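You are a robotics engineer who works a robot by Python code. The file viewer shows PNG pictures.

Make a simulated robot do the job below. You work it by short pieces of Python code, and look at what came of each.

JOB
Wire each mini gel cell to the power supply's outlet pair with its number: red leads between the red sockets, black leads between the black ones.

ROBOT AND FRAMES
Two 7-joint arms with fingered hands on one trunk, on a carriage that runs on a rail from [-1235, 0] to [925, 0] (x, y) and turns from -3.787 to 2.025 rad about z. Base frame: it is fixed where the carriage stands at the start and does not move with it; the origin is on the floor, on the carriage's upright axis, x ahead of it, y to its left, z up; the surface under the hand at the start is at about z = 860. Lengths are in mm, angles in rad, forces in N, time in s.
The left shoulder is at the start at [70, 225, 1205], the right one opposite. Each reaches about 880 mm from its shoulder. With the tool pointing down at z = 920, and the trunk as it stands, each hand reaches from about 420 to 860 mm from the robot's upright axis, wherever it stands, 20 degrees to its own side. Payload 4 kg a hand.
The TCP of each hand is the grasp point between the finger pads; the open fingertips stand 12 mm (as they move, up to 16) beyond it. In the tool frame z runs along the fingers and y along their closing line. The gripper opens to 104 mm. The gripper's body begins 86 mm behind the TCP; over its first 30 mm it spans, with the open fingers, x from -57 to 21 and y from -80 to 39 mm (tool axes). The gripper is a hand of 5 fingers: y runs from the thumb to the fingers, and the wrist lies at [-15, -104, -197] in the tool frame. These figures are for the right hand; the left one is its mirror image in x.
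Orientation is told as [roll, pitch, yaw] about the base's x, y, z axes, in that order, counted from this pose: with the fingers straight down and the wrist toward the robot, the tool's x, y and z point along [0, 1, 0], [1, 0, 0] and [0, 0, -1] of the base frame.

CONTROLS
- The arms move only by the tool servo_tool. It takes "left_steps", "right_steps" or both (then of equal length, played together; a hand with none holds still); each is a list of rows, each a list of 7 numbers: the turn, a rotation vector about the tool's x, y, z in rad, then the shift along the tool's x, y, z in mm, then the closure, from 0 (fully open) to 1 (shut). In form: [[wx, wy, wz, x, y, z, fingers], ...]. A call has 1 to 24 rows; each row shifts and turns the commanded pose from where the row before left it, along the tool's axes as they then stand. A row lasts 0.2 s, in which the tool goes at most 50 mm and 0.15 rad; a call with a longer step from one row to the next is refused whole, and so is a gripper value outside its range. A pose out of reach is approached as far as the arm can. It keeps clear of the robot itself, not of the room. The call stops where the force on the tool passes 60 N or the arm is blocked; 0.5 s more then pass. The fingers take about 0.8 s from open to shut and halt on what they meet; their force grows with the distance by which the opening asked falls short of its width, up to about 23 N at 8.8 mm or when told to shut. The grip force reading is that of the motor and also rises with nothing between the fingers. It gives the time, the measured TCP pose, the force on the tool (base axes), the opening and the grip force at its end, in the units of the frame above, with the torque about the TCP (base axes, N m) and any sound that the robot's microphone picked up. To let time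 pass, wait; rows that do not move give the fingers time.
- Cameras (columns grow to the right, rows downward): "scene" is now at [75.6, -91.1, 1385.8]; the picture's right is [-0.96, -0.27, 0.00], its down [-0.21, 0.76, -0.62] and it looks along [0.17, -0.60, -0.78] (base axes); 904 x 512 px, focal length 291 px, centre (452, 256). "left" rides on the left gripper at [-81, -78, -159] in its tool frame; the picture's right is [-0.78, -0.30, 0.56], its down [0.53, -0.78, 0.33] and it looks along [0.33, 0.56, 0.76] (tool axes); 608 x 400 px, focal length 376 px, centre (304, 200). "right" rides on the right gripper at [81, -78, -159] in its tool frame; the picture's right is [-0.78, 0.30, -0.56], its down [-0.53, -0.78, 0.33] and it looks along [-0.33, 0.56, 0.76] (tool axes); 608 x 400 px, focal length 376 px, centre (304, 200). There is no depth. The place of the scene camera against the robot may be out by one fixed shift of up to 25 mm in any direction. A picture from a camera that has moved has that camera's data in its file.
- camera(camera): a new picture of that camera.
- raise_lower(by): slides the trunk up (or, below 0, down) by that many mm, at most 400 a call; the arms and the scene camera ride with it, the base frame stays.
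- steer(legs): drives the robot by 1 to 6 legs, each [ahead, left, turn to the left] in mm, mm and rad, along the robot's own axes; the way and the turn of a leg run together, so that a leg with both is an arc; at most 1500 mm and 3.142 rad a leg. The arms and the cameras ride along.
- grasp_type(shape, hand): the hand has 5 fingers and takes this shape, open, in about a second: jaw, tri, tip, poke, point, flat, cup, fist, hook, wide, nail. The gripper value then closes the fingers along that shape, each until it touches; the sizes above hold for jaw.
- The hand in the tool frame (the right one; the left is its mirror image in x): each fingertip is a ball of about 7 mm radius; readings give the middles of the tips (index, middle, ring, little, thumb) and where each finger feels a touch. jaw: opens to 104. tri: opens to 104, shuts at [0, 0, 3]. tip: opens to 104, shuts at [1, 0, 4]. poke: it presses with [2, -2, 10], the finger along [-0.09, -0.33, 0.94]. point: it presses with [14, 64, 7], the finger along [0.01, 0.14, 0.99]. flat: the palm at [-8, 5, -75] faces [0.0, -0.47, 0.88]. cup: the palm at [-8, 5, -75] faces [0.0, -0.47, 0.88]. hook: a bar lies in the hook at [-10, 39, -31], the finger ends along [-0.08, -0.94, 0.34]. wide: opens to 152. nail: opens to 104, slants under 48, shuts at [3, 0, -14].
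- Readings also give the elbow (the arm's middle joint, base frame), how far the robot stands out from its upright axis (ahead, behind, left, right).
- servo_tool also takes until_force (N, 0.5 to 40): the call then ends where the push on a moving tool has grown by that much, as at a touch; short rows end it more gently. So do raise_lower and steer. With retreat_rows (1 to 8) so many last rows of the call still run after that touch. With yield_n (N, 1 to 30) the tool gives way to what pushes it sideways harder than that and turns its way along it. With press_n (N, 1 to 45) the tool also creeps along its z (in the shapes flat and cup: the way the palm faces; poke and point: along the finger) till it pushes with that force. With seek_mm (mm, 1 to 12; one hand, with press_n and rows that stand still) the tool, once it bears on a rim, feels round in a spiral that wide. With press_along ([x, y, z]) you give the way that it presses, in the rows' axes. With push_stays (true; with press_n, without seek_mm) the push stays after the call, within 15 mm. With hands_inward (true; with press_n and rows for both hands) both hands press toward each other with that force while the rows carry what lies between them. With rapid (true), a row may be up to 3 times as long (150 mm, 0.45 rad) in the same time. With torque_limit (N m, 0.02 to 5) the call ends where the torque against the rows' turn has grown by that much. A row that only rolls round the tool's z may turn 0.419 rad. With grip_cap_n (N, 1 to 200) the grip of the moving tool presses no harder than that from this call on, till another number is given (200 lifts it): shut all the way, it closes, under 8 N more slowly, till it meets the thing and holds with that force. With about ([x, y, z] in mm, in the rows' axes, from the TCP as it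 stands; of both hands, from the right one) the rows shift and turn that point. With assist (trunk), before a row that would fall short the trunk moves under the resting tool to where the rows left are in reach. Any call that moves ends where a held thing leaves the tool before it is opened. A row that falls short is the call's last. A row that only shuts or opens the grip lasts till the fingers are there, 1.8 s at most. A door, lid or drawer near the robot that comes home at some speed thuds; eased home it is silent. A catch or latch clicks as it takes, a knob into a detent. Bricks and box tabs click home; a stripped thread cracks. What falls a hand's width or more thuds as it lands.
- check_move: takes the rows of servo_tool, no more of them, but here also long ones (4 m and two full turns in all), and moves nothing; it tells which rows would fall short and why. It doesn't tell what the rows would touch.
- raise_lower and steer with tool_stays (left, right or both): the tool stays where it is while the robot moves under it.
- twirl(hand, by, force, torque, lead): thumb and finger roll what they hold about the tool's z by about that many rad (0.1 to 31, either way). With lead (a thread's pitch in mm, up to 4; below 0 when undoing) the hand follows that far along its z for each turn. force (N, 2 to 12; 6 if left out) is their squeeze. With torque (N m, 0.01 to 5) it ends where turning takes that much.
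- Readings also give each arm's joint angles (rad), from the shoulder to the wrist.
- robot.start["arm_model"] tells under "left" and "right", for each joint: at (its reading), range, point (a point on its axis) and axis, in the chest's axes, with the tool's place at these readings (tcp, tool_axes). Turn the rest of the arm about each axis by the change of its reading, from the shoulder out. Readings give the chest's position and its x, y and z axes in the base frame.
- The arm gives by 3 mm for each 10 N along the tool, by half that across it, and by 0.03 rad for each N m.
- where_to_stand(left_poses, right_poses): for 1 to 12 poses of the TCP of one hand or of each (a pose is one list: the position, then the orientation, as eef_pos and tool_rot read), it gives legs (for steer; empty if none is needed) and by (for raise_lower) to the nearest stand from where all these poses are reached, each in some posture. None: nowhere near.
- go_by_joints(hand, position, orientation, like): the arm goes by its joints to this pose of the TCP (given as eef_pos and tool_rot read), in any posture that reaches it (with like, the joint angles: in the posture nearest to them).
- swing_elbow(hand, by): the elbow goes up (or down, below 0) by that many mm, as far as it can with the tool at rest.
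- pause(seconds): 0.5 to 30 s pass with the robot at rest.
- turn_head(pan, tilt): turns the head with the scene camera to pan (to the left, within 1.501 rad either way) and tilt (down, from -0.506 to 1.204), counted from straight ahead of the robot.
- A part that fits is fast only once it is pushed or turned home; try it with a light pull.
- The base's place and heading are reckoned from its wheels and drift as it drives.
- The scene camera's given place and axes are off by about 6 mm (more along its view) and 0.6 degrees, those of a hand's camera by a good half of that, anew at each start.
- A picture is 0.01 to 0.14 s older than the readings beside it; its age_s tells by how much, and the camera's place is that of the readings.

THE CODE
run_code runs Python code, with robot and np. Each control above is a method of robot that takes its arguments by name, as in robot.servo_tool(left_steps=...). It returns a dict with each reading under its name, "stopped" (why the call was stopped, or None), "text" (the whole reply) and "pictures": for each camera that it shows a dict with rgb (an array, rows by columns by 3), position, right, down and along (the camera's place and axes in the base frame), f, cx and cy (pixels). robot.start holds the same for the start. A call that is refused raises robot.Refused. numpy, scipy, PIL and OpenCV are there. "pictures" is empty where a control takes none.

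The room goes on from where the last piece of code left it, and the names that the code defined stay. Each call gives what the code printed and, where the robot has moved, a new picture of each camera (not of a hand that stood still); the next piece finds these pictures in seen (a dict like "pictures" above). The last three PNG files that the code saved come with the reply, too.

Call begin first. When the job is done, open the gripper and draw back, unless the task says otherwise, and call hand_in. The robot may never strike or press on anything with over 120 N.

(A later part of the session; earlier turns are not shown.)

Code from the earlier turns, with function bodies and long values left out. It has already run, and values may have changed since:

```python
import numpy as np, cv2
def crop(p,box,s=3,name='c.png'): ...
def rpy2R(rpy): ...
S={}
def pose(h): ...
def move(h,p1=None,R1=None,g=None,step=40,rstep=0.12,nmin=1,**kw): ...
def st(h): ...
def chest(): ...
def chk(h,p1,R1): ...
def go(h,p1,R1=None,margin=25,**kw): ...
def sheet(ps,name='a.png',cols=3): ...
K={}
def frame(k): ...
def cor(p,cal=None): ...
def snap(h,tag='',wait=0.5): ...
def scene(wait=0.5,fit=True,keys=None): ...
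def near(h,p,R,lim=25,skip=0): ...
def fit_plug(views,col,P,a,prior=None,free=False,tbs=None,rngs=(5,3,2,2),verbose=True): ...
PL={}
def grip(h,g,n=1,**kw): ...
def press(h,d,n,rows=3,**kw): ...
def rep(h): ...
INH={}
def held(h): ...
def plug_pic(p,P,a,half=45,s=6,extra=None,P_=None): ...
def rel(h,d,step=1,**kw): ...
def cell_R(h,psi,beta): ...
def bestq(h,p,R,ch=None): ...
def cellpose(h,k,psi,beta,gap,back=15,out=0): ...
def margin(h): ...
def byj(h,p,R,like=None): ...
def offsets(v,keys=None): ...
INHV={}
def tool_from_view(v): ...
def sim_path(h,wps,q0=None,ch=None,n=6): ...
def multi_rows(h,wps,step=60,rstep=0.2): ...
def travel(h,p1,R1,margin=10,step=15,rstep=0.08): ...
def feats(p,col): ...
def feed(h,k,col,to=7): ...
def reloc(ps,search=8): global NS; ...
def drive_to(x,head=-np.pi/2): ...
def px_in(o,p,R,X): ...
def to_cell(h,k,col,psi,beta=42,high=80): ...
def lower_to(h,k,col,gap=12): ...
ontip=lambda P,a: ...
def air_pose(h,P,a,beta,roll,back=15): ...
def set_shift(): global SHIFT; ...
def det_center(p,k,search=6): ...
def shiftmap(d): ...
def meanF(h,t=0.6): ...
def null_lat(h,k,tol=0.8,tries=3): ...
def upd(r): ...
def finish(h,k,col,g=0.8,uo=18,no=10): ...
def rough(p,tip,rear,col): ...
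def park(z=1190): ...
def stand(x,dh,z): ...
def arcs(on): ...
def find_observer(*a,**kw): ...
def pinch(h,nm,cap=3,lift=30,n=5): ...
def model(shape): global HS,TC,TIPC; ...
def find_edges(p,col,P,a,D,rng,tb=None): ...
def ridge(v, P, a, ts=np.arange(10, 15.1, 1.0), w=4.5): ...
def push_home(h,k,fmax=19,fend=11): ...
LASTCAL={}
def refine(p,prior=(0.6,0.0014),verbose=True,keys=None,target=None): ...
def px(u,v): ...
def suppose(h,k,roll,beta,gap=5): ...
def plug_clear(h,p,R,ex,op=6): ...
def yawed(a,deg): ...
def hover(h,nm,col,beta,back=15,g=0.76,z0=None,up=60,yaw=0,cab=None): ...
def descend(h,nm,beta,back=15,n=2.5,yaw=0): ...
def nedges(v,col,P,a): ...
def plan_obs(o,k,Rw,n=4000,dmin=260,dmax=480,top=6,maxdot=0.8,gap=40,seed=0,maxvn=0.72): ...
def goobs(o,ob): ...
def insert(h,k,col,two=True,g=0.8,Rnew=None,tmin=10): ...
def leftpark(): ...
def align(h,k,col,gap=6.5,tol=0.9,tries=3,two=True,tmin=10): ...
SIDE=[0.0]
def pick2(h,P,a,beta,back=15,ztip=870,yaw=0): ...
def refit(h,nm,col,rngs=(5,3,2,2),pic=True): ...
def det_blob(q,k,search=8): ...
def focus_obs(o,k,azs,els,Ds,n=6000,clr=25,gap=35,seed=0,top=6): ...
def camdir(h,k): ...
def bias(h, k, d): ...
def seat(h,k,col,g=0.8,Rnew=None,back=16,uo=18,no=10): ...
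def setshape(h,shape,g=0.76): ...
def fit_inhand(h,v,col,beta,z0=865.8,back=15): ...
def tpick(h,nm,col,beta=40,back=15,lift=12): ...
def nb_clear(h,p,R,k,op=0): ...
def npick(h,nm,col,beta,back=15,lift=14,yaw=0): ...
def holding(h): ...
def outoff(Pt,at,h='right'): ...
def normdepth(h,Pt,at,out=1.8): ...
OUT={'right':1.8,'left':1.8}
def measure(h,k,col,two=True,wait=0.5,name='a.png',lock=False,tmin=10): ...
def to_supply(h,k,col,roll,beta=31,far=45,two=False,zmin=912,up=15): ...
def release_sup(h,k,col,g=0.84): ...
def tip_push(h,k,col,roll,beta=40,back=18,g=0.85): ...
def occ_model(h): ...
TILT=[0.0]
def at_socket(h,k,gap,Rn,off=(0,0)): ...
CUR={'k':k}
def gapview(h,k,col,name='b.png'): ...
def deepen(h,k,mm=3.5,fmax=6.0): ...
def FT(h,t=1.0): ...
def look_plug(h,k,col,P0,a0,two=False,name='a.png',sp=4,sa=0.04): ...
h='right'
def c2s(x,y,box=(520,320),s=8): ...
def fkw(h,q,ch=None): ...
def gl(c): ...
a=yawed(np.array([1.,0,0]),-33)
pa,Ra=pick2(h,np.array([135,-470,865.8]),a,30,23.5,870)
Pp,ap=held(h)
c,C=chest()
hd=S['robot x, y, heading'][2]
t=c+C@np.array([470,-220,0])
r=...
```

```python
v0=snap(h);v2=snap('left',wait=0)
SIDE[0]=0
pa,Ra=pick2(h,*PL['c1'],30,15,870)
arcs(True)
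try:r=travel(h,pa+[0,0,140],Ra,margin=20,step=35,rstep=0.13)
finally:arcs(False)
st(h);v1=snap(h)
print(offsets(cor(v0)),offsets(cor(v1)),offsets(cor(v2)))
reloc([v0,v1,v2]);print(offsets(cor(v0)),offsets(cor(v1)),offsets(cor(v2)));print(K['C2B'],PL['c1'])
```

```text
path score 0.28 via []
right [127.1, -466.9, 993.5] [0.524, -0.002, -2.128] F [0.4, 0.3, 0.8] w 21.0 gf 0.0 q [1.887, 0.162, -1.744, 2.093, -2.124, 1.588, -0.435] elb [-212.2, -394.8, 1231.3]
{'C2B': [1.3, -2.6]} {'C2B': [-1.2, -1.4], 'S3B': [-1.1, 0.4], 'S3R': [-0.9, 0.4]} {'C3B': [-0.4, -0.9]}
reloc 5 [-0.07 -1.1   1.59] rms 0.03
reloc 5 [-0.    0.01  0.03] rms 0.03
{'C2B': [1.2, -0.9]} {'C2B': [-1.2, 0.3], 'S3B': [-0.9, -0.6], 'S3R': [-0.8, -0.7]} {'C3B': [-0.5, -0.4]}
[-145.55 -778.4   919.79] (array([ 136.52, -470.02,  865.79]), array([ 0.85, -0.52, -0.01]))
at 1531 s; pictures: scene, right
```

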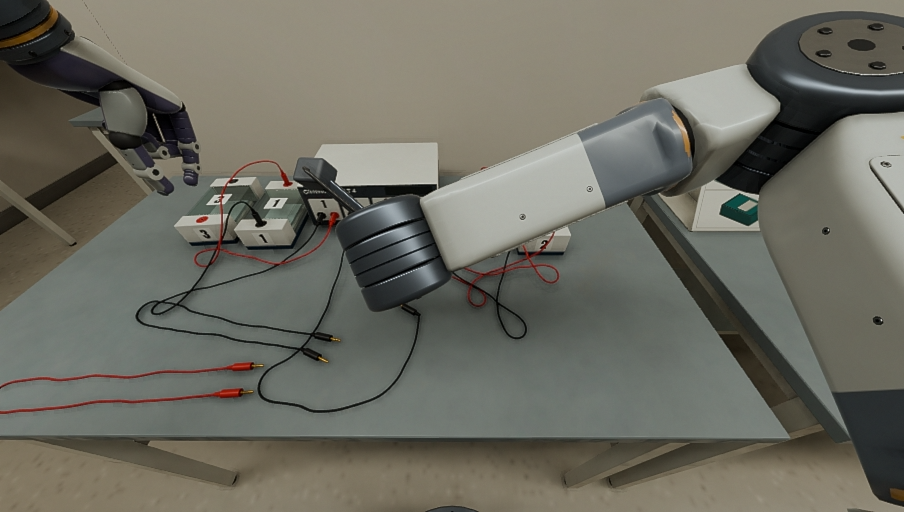

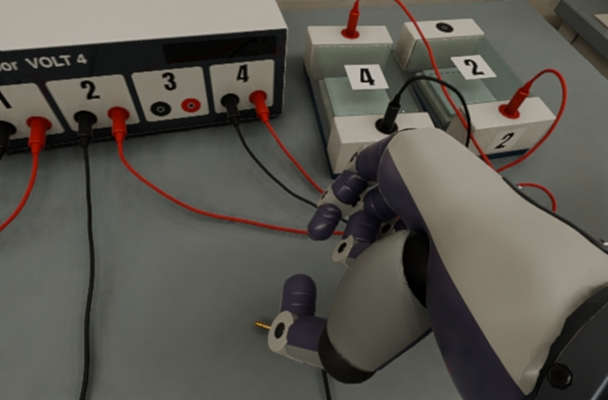

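```python
arcs(True)
for psi in (95,105,115,125):
    for beta in (31,40):
        pe,Re=cellpose(h,'C2B',psi,beta,0);print(psi,beta,near(h,pe,Re,lim=30,skip=2),round(bestq(h,pe,Re)[0],2))
arcs(False)
v=hover(h,'c1','B',31,back=15,g=0.76);st(h)
```

```text
95 31 {'c2': (7, 2), 'arcC2R': (-2, 26)} 1.05
95 40 {'c2': (8, 2), 'arcC2R': (15, 26)} 0.1
105 31 {'c2': (7, 2), 'arcC2R': (11, 26)} 0.9
105 40 {'c2': (8, 2), 'arcC2R': (25, 26)} 0.78
115 31 {'c2': (7, 2), 'arcC2R': (19, 25)} 0.64
115 40 {'c2': (8, 2)} 0.48
125 31 {'c2': (7, 2), 'arcC2R': (27, 24)} -1
125 40 {'c2': (8, 2)} -1
clear {'table': (4, 7)} {}
path score 0.36 via []
(no landmarks in right view)
plug [ 136.95 -469.61  865.78] [ 0.85 -0.53 -0.01] edges 31 / 43 med 0.41 px 
margin (np.float64(0.45), 4, np.float64(1.532))
right [128.4, -465.8, 879.3] [0.547, 0.003, -2.124] F [1.1, -0.2, 0.3] w 25.1 gf 0.1 q [1.686, 0.108, -1.963, 2.066, -2.412, 1.532, -0.274] elb [-194.4, -410.3, 1162.4]
at 1536 s; pictures: scene, right, h.png
```

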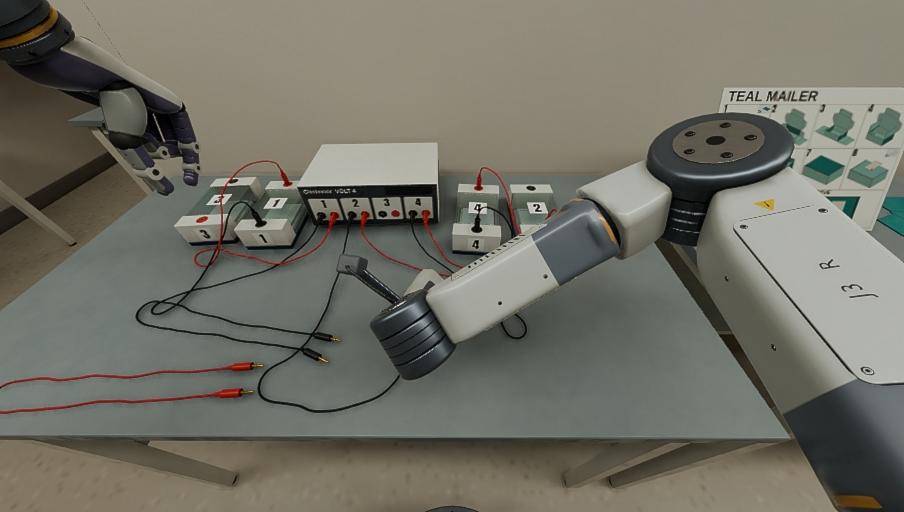

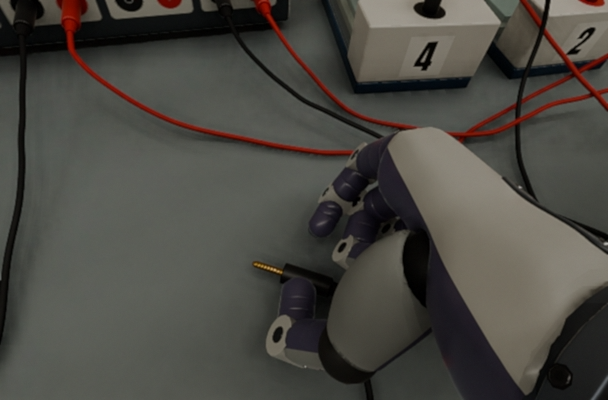

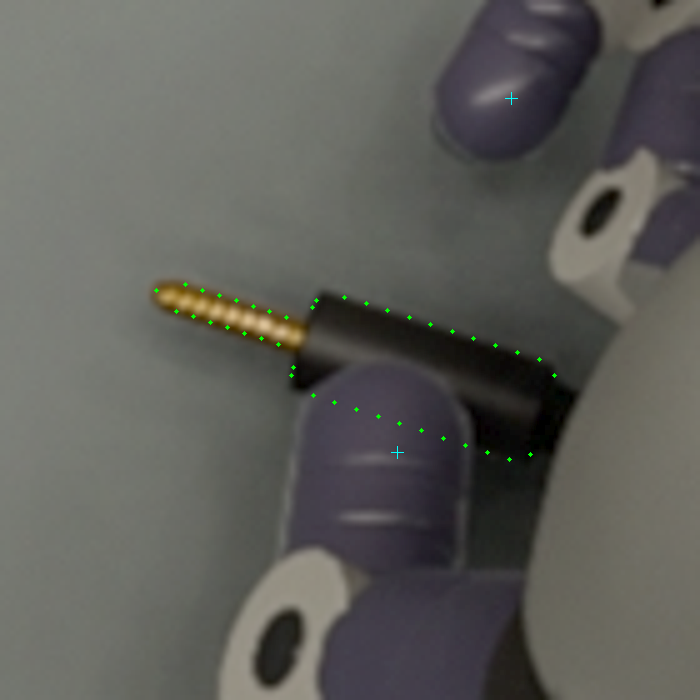

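```python
ok=npick(h,'c1','B',31,back=15);print(ok)
if ok:
    INHV[h]=normdepth(h,*INHV[h]);INH[h]=INHV[h]
    rel(h,[0,0,25],step=8);rep(h)
    CUR.clear();CUR['k']='C2B';TILT[0]=0
    qa=np.array(S[h+'_joint angles']);pe,Re=at_socket(h,'C2B',100,cell_R(h,108,31));qb=bestq(h,pe,Re)[1];print(qa,qb)
    route=np.array([pose(h)[0],[135,-500,950],[125,-545,1000],[105,-590,1040],[70,-640,1060],[30,-690,1070],[-20,-730,1075],[-85,-765,1070],pe])
    wps=[(route[i],fkw(h,qa+(qb-qa)*t)[1]) for i,t in enumerate(np.linspace(0,1,9))]
    wps[0]=pose(h);wps[-1]=(pe,Re)
    arcs(True)
    for p_,R_ in wps:print(p_,R_@INH[h][1],near(h,p_,R_,lim=45))
    print(sim_path(h,wps,n=3));arcs(False)
    print(robot.check_move(right_steps=multi_rows(h,wps,80,0.25))['text'][:300])
```

```text
right p [127.7, -462.9, 854.6] F [0.3, 0.3, 3.9] w 24.9 gf 0.1 tips [3.5, 20.1, -13.7] [2.8, -20.7, -14.9] touch [[-2.6, 21.0, -7.8], None, None, None, [-0.9, -22.6, -7.4]]
want [ 128.66 -464.66  856.62]
tips z [868.2, 868.8]
right p [127.7, -462.8, 854.3] F [0.1, 1.2, 3.2] w 8.2 gf 4.8 tips [4.2, 6.7, -14.3] [2.3, -16.2, -15.9] touch [[3.5, 2.4, -13.8], None, None, None, [2.5, -11.7, -10.7]]
(no landmarks in right view)
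edges 28
in hand [15.24 -4.98 -3.99] [ 0.85 -0.08  0.52] out 2.1 back 15.3
right p [127.8, -464.3, 867.6] F [-0.5, -1.0, 1.5] w 5.9 gf 4.2 tips [3.8, 6.7, -12.7] [3.2, -14.7, -15.3] touch [[2.7, 1.8, -13.3], None, None, None, [2.8, -9.8, -11.9]]
True
right p [126.8, -462.1, 892.1] F [0.5, 0.2, -0.1] w 5.9 gf 3.7 tips [3.8, 6.7, -12.7] [3.2, -14.7, -15.3] touch [[3.2, 2.5, -13.3], None, None, None, [2.9, -10.3, -11.6]]
[ 1.71  0.11 -1.94  2.08 -2.38  1.56 -0.28] [ 1.44  0.6  -1.16  0.9  -0.92  0.98  0.96]
[ 126.8 -462.1  892.1] [ 0.89 -0.46 -0.01] {'table': (38, 0)}
[ 135. -500.  950.] [ 0.69 -0.72  0.06] {}
[ 125. -545. 1000.] [ 0.4  -0.91  0.05] {'arcC4B': (39, 4)}
[ 105. -590. 1040.] [ 0.07 -1.   -0.06] {'arcC4B': (42, 13)}
[  70. -640. 1060.] [-0.23 -0.94 -0.25] {}
[  30. -690. 1070.] [-0.42 -0.76 -0.5 ] {}
[ -20. -730. 1075.] [-0.45 -0.49 -0.75] {}
[ -85. -765. 1070.] [-0.3  -0.21 -0.93] {}
[-137.93 -788.2  1049.02] [-0. -0. -1.] {}
(np.float64(0.47074064859068354), 35, array([ 1.46,  0.61, -1.21,  0.9 , -0.87,  0.96,  0.94]))
every row is in reach
right fingertips at the last pose, as now bent (base frame): [[-133.0, -776.0, 1054.0], [-154.0, -752.0, 1085.0], [-158.0, -756.0, 1103.0], [-158.0, -758.0, 1116.0], [-155.0, -782.0, 1054.0]]
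at 1546 s; pictures: scene, right, p.png
```

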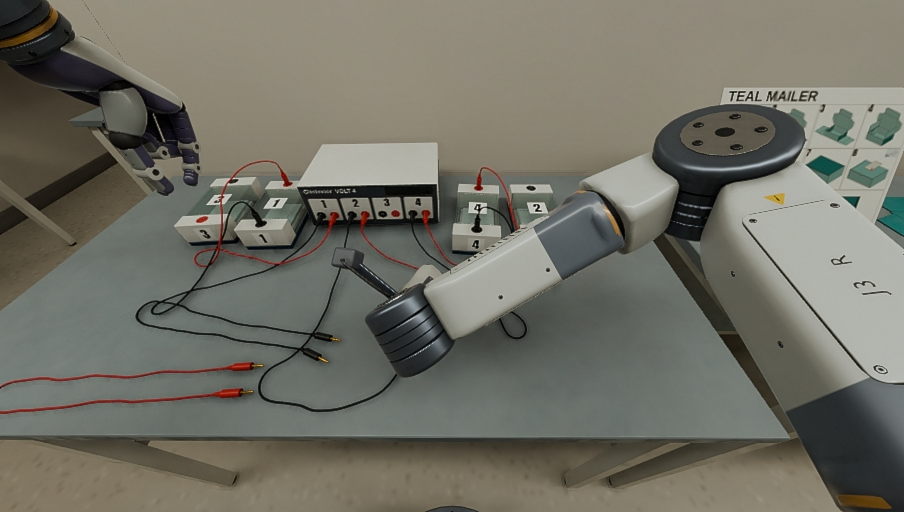

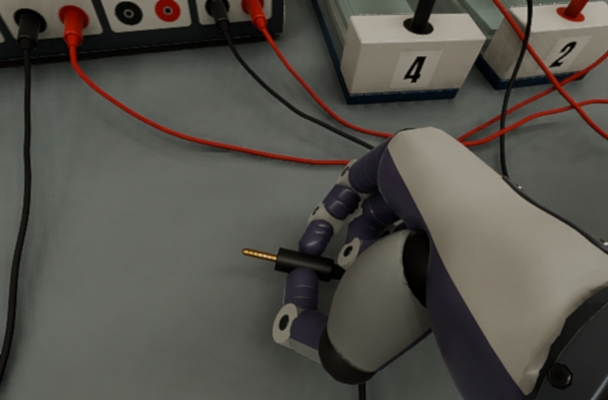

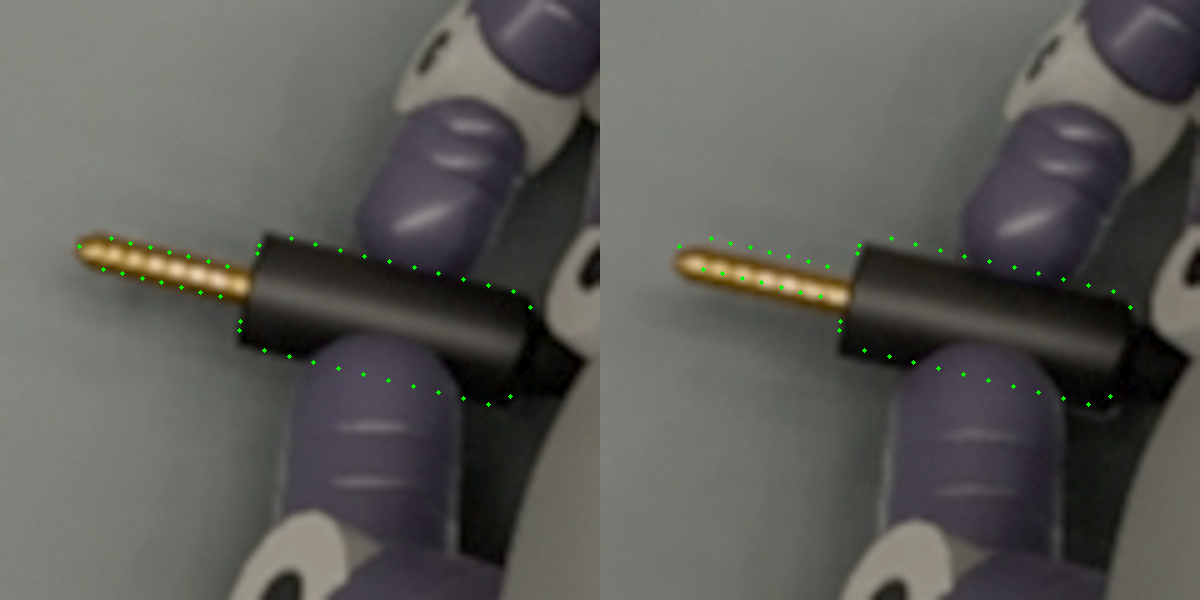

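```python
for p_,R_ in wps[1:5]:
    r=move(h,p_,R_,step=10,rstep=0.05);rep(h)
    if r['stopped'] or not holding(h):break
st(h)
```

```text
right p [135.7, -502.7, 949.9] F [0.3, -0.1, -0.6] w 5.9 gf 4.3 tips [3.8, 6.7, -12.7] [3.2, -14.7, -15.3] touch [[3.2, 1.5, -13.3], None, None, None, [2.8, -10.0, -11.7]]
right p [125.5, -544.7, 1001.5] F [0.6, 0.3, -0.8] w 5.9 gf 4.3 tips [3.8, 6.7, -12.7] [3.2, -14.7, -15.3] touch [[3.4, 2.2, -12.3], None, None, None, [2.6, -9.9, -12.1]]
right p [105.2, -588.2, 1039.1] F [0.5, 0.4, -0.6] w 5.9 gf 4.0 tips [3.8, 6.7, -12.7] [3.2, -14.7, -15.3] touch [[3.1, 2.6, -12.8], None, None, None, [3.0, -9.6, -10.9]]
right p [69.3, -641.4, 1059.1] F [-0.5, -0.3, -0.8] w 5.9 gf 3.9 tips [3.8, 6.7, -12.7] [3.2, -14.7, -15.3] touch [[3.3, 1.8, -12.5], None, None, None, [3.1, -9.4, -12.1]]
right [69.3, -641.4, 1059.1] [-0.056, 0.975, 2.339] F [-0.5, -0.3, -0.8] w 5.9 gf 3.9 q [1.632, 0.295, -1.279, 1.361, -1.632, 1.559, 0.257] elb [-259.5, -402.6, 1156.1]
at 1556 s; pictures: scene, right
```

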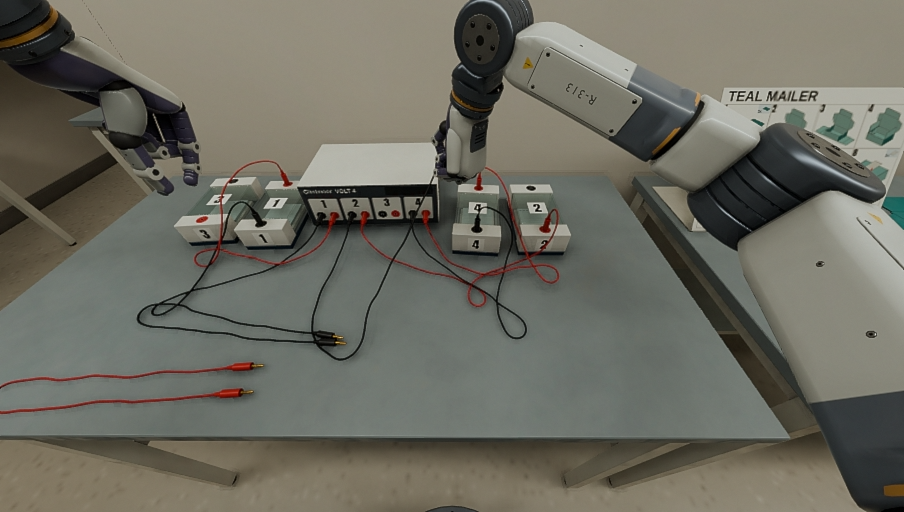

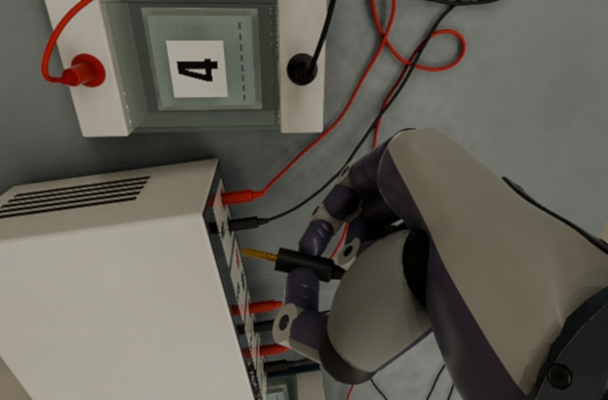

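```python
crop(seen['scene'],(280,290,400,380),s=8,name='b.png')
for p_,R_ in wps[5:7]:
    r=move(h,p_,R_,step=8,rstep=0.05);rep(h)
    if r['stopped'] or not holding(h):break
st(h)
sc=scene();crop(sc,(270,130,600,380),s=4,name='c.png')
```

```text
right p [29.7, -690.0, 1069.7] F [0.6, 0.3, -0.6] w 5.9 gf 3.9 tips [3.8, 6.7, -12.7] [3.2, -14.7, -15.3] touch [[3.3, 1.8, -13.1], None, None, None, [3.4, -10.1, -11.7]]
right p [-19.8, -731.2, 1077.0] F [0.3, 0.1, -0.4] w 5.9 gf 3.8 tips [3.8, 6.7, -12.7] [3.2, -14.7, -15.3] touch [[3.0, 2.3, -13.0], None, None, None, [2.9, -9.7, -11.8]]
right [-19.8, -731.2, 1077.0] [-0.916, 0.64, 0.991] F [0.3, 0.1, -0.4] w 5.9 gf 3.8 q [1.529, 0.387, -1.065, 1.023, -1.421, 1.395, 0.627] elb [-289.7, -391.4, 1130.2]
scene fit 16 0.09 [ 0.03  0.46 -1.65]
at 1562 s; pictures: scene, right, b.png, c.png
```

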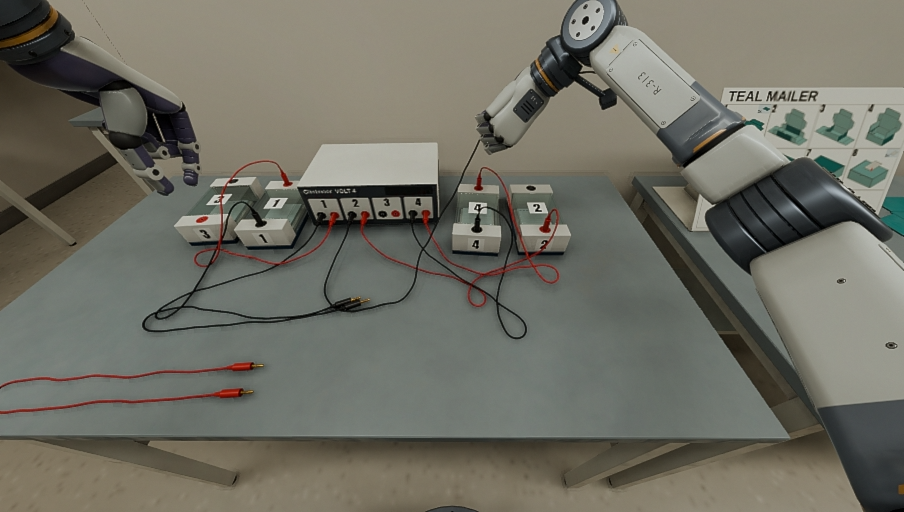

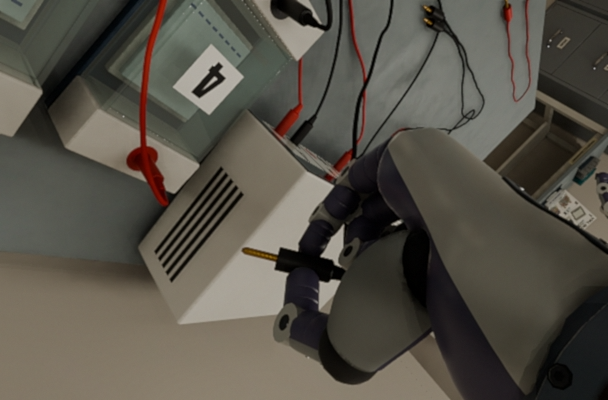

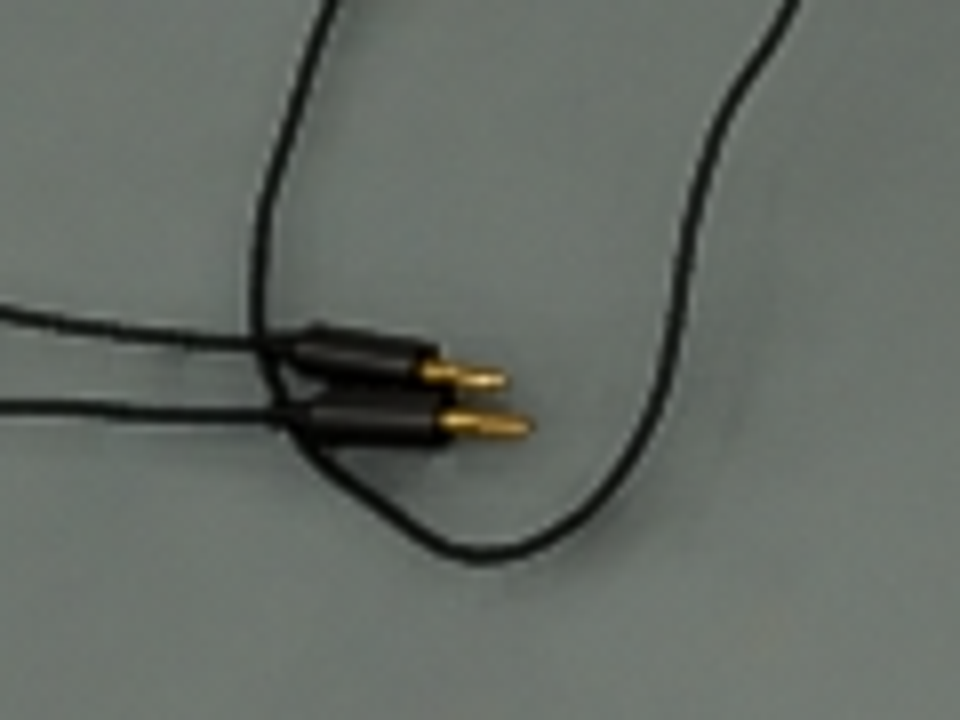

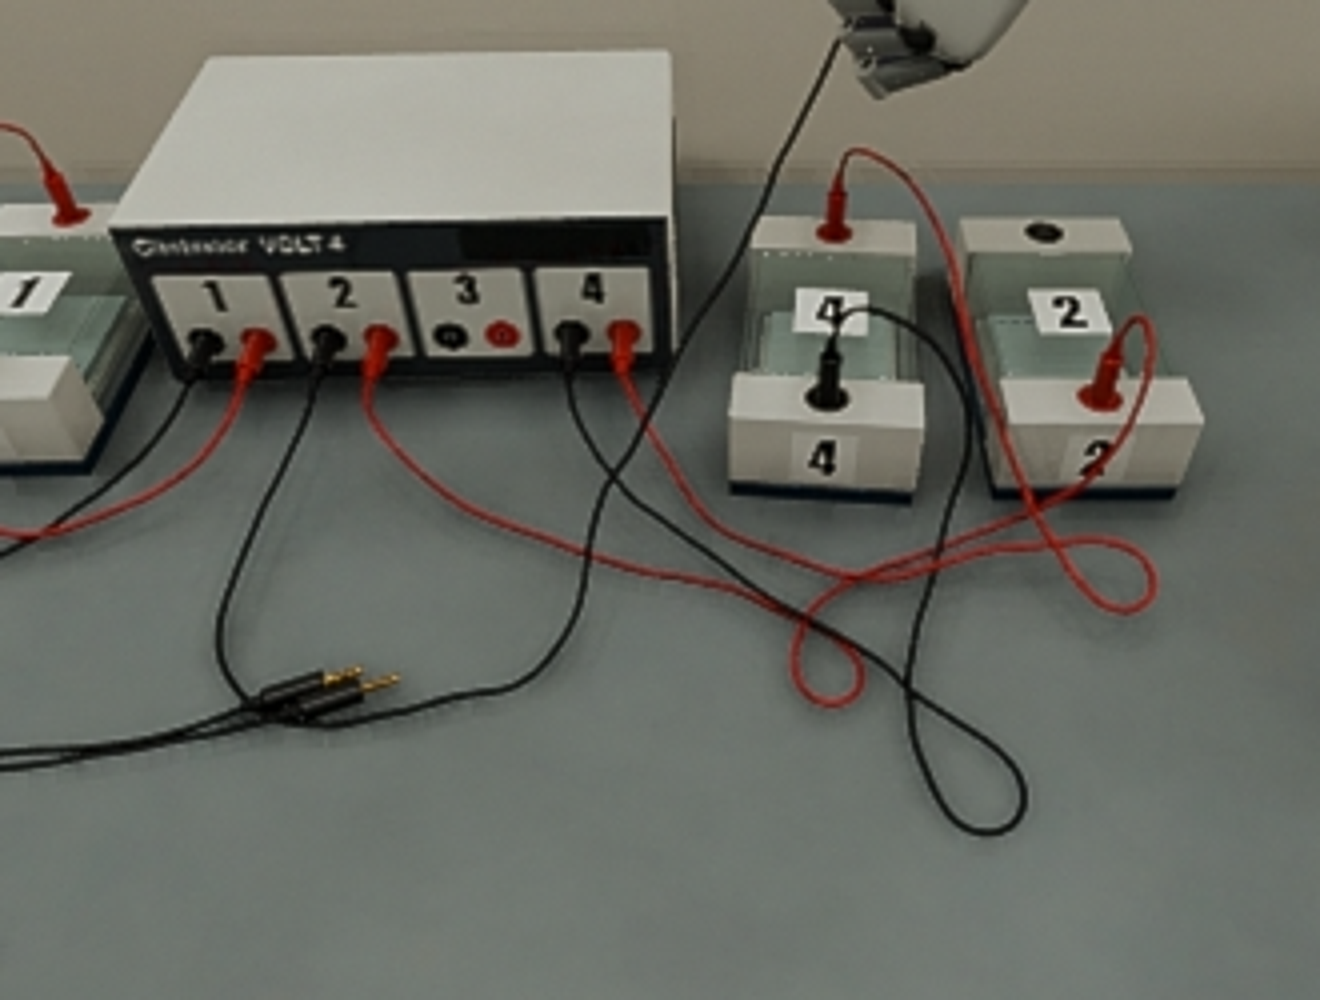

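```python
for p_,R_ in wps[7:]:
    r=move(h,p_,R_,step=8,rstep=0.05);rep(h)
    if r['stopped'] or not holding(h):break
st(h)
sc=scene();crop(sc,(270,130,600,380),s=4,name='c.png')
measure(h,'C2B','B',two=False,name='a.png')
```

```text
right p [-83.8, -764.9, 1067.5] F [0.3, 0.5, -0.4] w 5.2 gf 3.9 tips [3.8, 6.7, -12.7] [2.7, -13.8, -15.1] touch [[3.6, 1.8, -11.5], None, None, None, [2.9, -8.7, -12.3]]
right p [-137.6, -785.6, 1049.3] F [0.1, 0.3, -0.4] w 4.9 gf 3.6 tips [3.8, 6.7, -12.7] [2.7, -13.8, -15.1] touch [[3.4, 2.3, -12.1], None, None, None, [4.3, -9.3, -12.1]]
right [-137.6, -785.6, 1049.3] [-1.024, -0.079, 0.311] F [0.1, 0.3, -0.4] w 4.9 gf 3.6 q [1.314, 0.548, -0.845, 0.923, -1.203, 1.077, 1.033] elb [-341.9, -359.0, 1069.9]
scene fit 16 0.09 [-0.18  0.21 -1.49]
plug [-146.95 -775.23 1039.31] [ 0.01 -0.   -1.  ] edges 31 / 45 med 0.17 px 
in hand [15.08 -5.4  -4.49] [ 0.85 -0.07  0.52] | tip off [-1.25  3.17] gap 101.5 tilt deg [ 0.53 -0.03]
at 1568 s; pictures: scene, right, c.png, a.png
```

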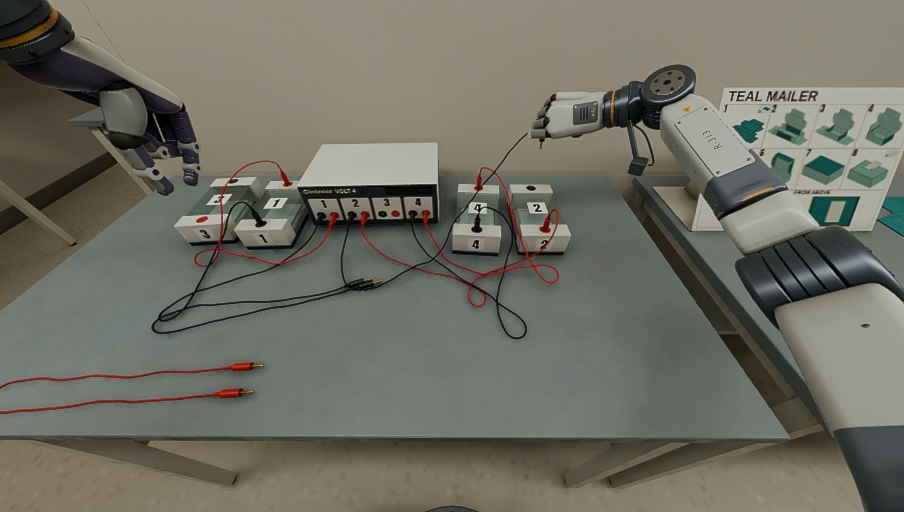

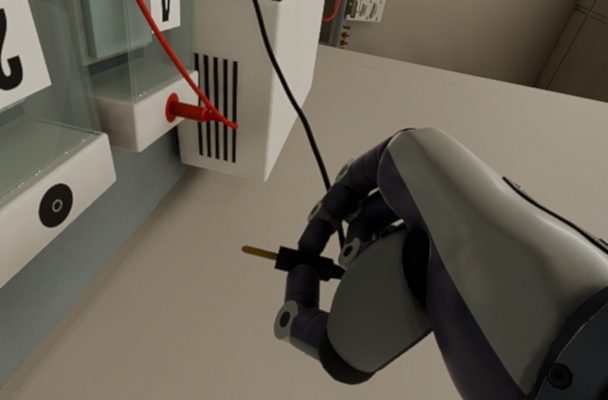

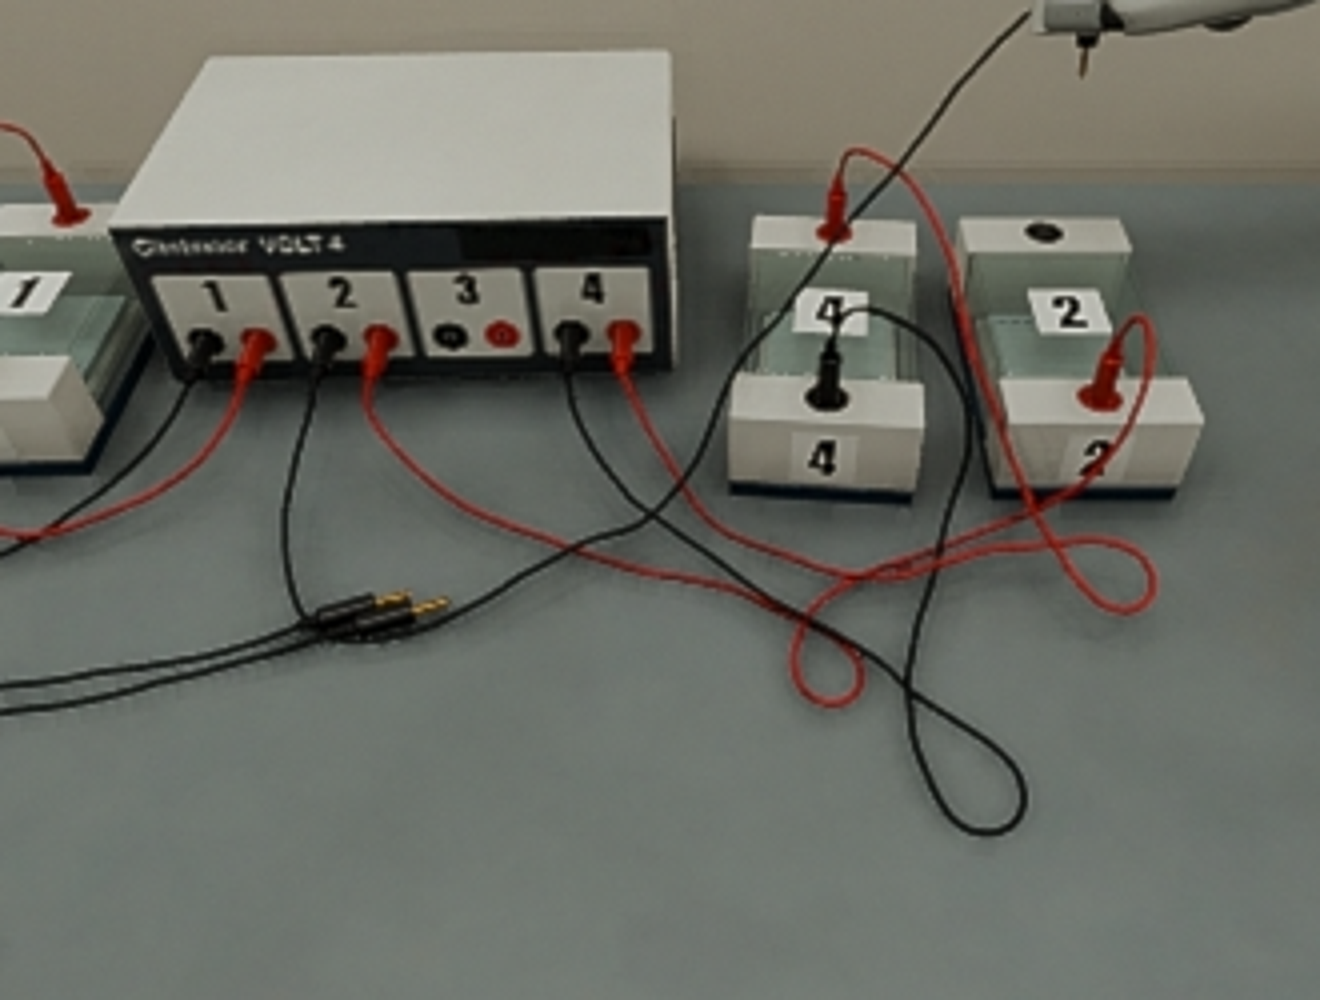

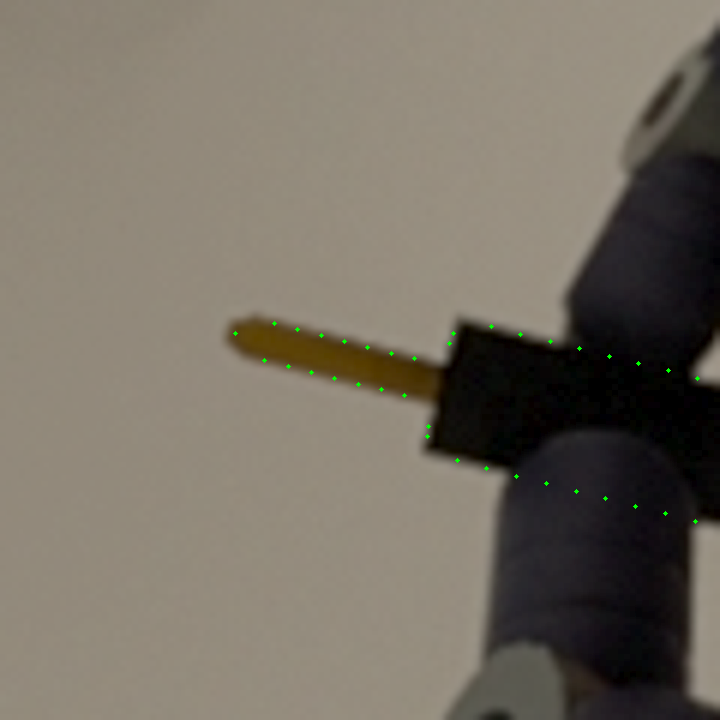

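```python
k='C2B'
upd(robot.swing_elbow(hand=h,by=50));rep(h)
pe,Re=at_socket(h,k,35,cell_R(h,108,31))
r=go(h,pe,Re,margin=5,step=10,rstep=0.05);st(h)
measure(h,k,'B',two=False,name='a.png')
obs=plan_obs('left',k,pose(h)[1],maxdot=.8)
```

```text
right p [-138.9, -785.7, 1048.3] F [-0.1, 0.1, -2.5] w 4.9 gf 3.8 tips [3.8, 6.7, -12.7] [2.7, -13.8, -15.1] touch [[3.1, 2.0, -12.4], None, None, None, [4.7, -8.6, -12.4]]
right [-135.1, -790.8, 984.2] [-1.024, -0.071, 0.313] F [0.0, -0.3, 0.2] w 4.9 gf 4.1 q [1.377, 0.602, -1.267, 0.888, -0.789, 0.888, 0.808] elb [-353.8, -356.3, 1081.7]
plug [-142.91 -780.58  973.59] [ 0.01  0.01 -1.  ] edges 31 / 45 med 0.18 px 
in hand [15.04 -5.22 -4.54] [ 0.85 -0.06  0.52] | tip off [ 2.92 -2.12] gap 35.8 tilt deg [0.65 0.42]
[4000 1021  950    0    0 4226]
0 302 [ -24.07 -795.95 1055.69] [ 0.94 -0.47  2.96] v [-0.79 -0.48 -0.39] vis 11.6 [523. 137.] [ 1.82  0.12 -2.25  0.85 -2.29 -0.5  -2.71] 0.29 every row is in reach (72, 'other')
1 306 [ -56.45 -742.78 1059.  ] [ 0.83 -0.5  -3.08] v [-0.56 -0.7  -0.44] vis 5.9 [507. 218.] [ 1.71  0.27 -1.8   1.26 -2.52  0.1  -2.7 ] 0.3 every row is in reach (43, 'other')
2 312 [ -10.13 -795.11 1048.94] [ 0.74 -0.63  3.12] v [-0.78 -0.48 -0.41] vis 11.1 [531. 166.] [ 1.8   0.15 -2.25  0.84 -2.25 -0.52 -2.53] 0.31 every row is in reach (69, 'supply')
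3 320 [ -63.24 -723.19 1067.31] [ 0.94 -0.41  3.12] v [-0.54 -0.73 -0.42] vis 7.0 [506. 224.] [ 1.74  0.29 -1.81  1.35 -2.59  0.15 -2.74] 0.26 every row is in reach (48, 'other')
4 325 [ -22.33 -717.38 1037.09] [ 1.04 -0.19 -2.62] v [-0.35 -0.87 -0.35] vis 14.4 [438.  60.] [ 1.91  0.08 -2.03  1.45 -2.63  0.92 -2.41] 0.23 every row is in reach (46, 'other')
5 344 [ -26.25 -736.87 1081.13] [ 0.96 -0.3   2.92] v [-0.69 -0.57 -0.44] vis 7.9 [494. 183.] [ 2.02  0.22 -2.27  1.2  -2.33 -0.33 -2.78] 0.22 every row is in reach (81, 'other')
at 1572 s; pictures: scene, right, a.png
```

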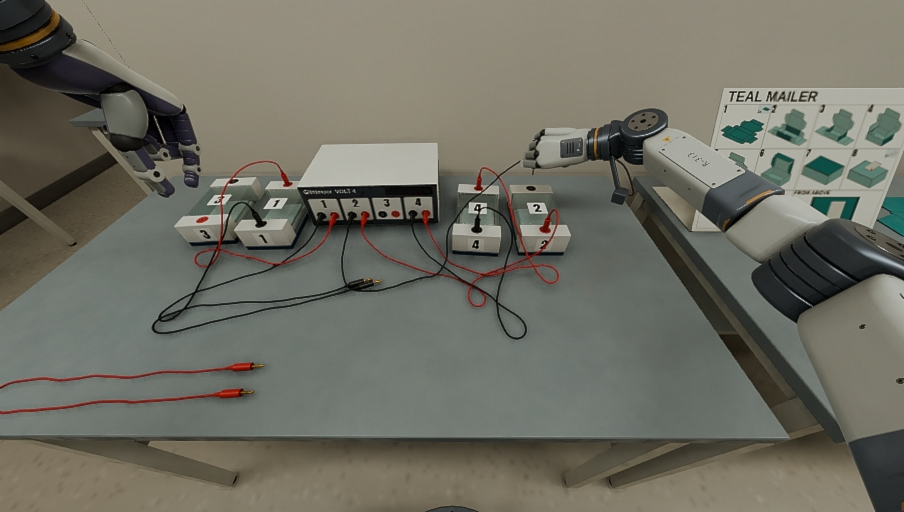

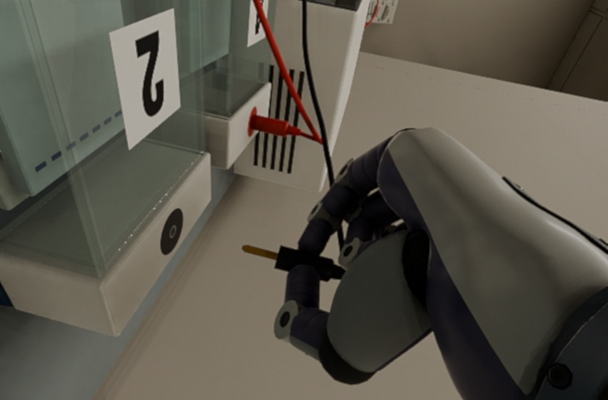

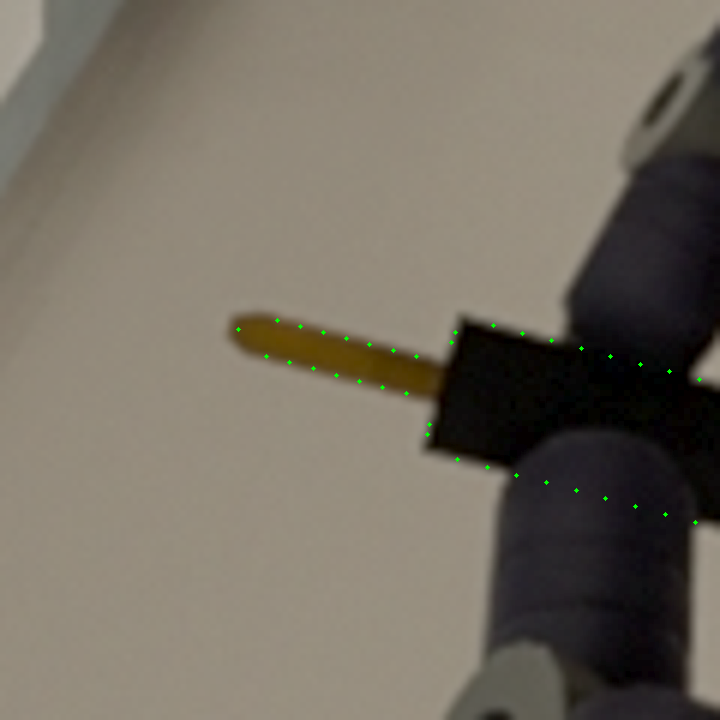

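```python
r=goobs('left',obs[0])
pe,Re=at_socket(h,k,12,pose(h)[1]);print(near(h,pe,Re,lim=40,skip=2))
r=go(h,pe,Re,margin=0,step=6);rep(h)
measure(h,k,'B',two=True,lock=True);st(h)
```

```text
left [-23.6, -796.2, 1056.4] [0.945, -0.466, 2.96] F [-0.6, 0.6, -0.6] w 22.8 gf 0.1 q [1.791, 0.138, -2.189, 0.85, -2.384, -0.482, -2.683] elb [304.0, -403.2, 1199.0]
{'c2': (38, 7)}
right p [-137.5, -787.0, 961.0] F [-0.5, -0.3, 0.2] w 4.9 gf 4.0 tips [3.8, 6.7, -12.7] [2.7, -13.8, -15.1] touch [[3.1, 1.8, -11.8], None, None, None, [3.6, -9.5, -11.8]]
plug [-145.41 -776.61  950.32] [ 0.02  0.01 -1.  ] edges 31 / 45 med 0.22 px 
  observer: shift px -0.18 sd 0.3 contrast 80 gain 1.49 -> depth -0.12
in hand [15.03 -4.96 -4.55] [ 0.86 -0.04  0.52] | tip off [0.68 1.94] gap 12.5 tilt deg [1.39 0.81]
right [-137.1, -786.8, 961.3] [-1.021, -0.064, 0.313] F [-0.3, 0.4, -0.8] w 4.9 gf 4.3 q [1.332, 0.607, -1.262, 0.897, -0.787, 0.871, 0.77] elb [-355.8, -356.4, 1072.7]
at 1578 s; pictures: scene, right, left, a.png
```

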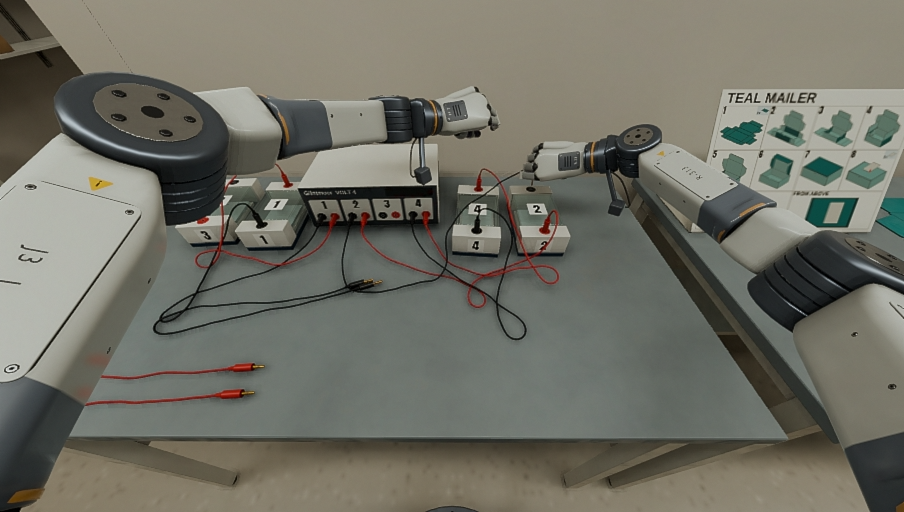

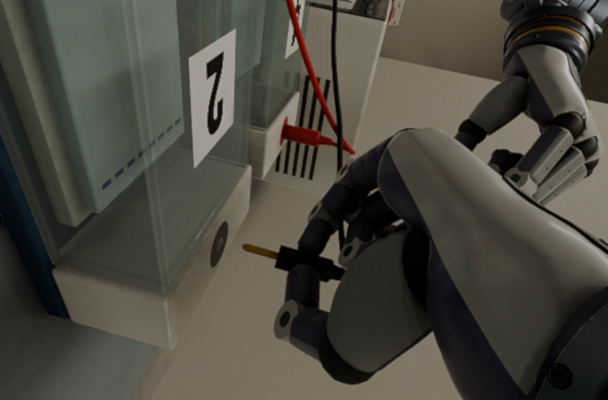

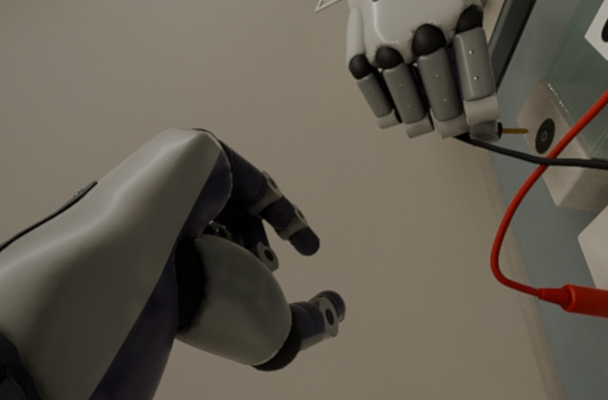

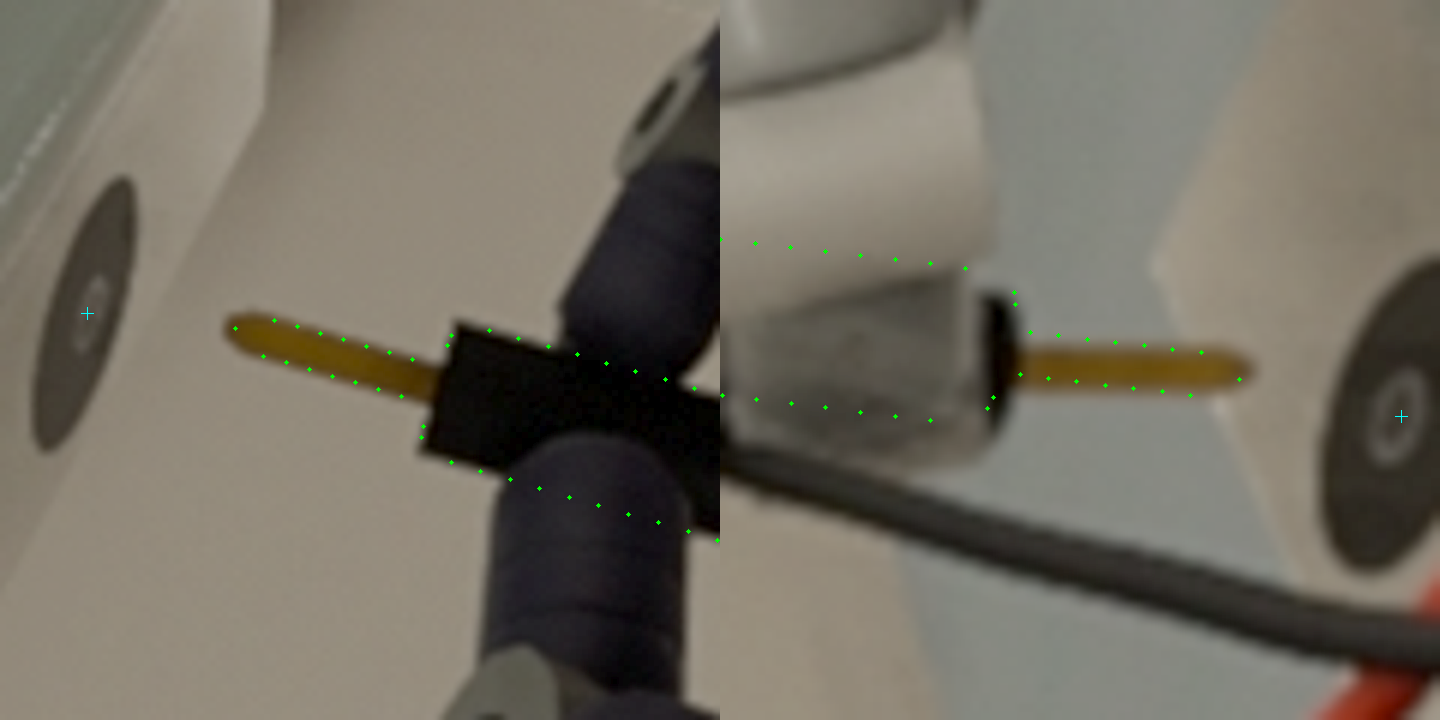

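```python
def measure2(h,k,col,name='a.png'):
    o='left' if h=='right' else 'right'
    v=refine(snap(h),verbose=False);v['occ']=occ_model(h);w=refine(snap(o,wait=0),verbose=False);w['pinonly']=True;w['tmin']=1
    P0_,a0_=held(h)
    P,a=fit_plug([v,w],col,P0_,a0_,lambda P,a:np.r_[(P-P0_)/3,(a-a0_)/0.15],tbs=[np.r_[1.5,3,np.arange(4.5,26,2.5)],None],rngs=(4,3,2,2))
    pv,Rv=tool_from_view(v);INHV[h]=(Rv.T@(P-pv),Rv.T@a);p,R=pose(h);INH[h]=(R.T@(P-p),R.T@a)
    OUT[h]=float(outoff(*INHV[h]))
    e1,e2,n=frame(k);tip=P+a*18-K[k]
    print('in hand',*INHV[h],'out',round(OUT[h],1),'| tip off',np.array([tip@e1,tip@e2]),'gap',round(tip@n,1),'tilt deg',np.degrees([a@e1,a@e2]))
    sheet([plug_pic(x,P+a*12,a,half=hf,s=s,extra=[K[k]],P_=P) for x,hf,s in zip((v,w),(60,40),(6,9))],name,cols=2)
    return P,a
print(OUT)
measure2(h,k,'B')
```

```text
{'right': 1.8, 'left': 1.8}
plug [-144.78 -777.4   950.24] [-0.01  0.05 -1.  ] edges 48 / 88 med 0.22 px 
in hand [14.85 -4.65 -3.88] [ 0.88 -0.06  0.47] out 3.3 | tip off [0.51 1.97] gap 12.5 tilt deg [-0.83  3.08]
at 1578 s; pictures: scene, a.png
```

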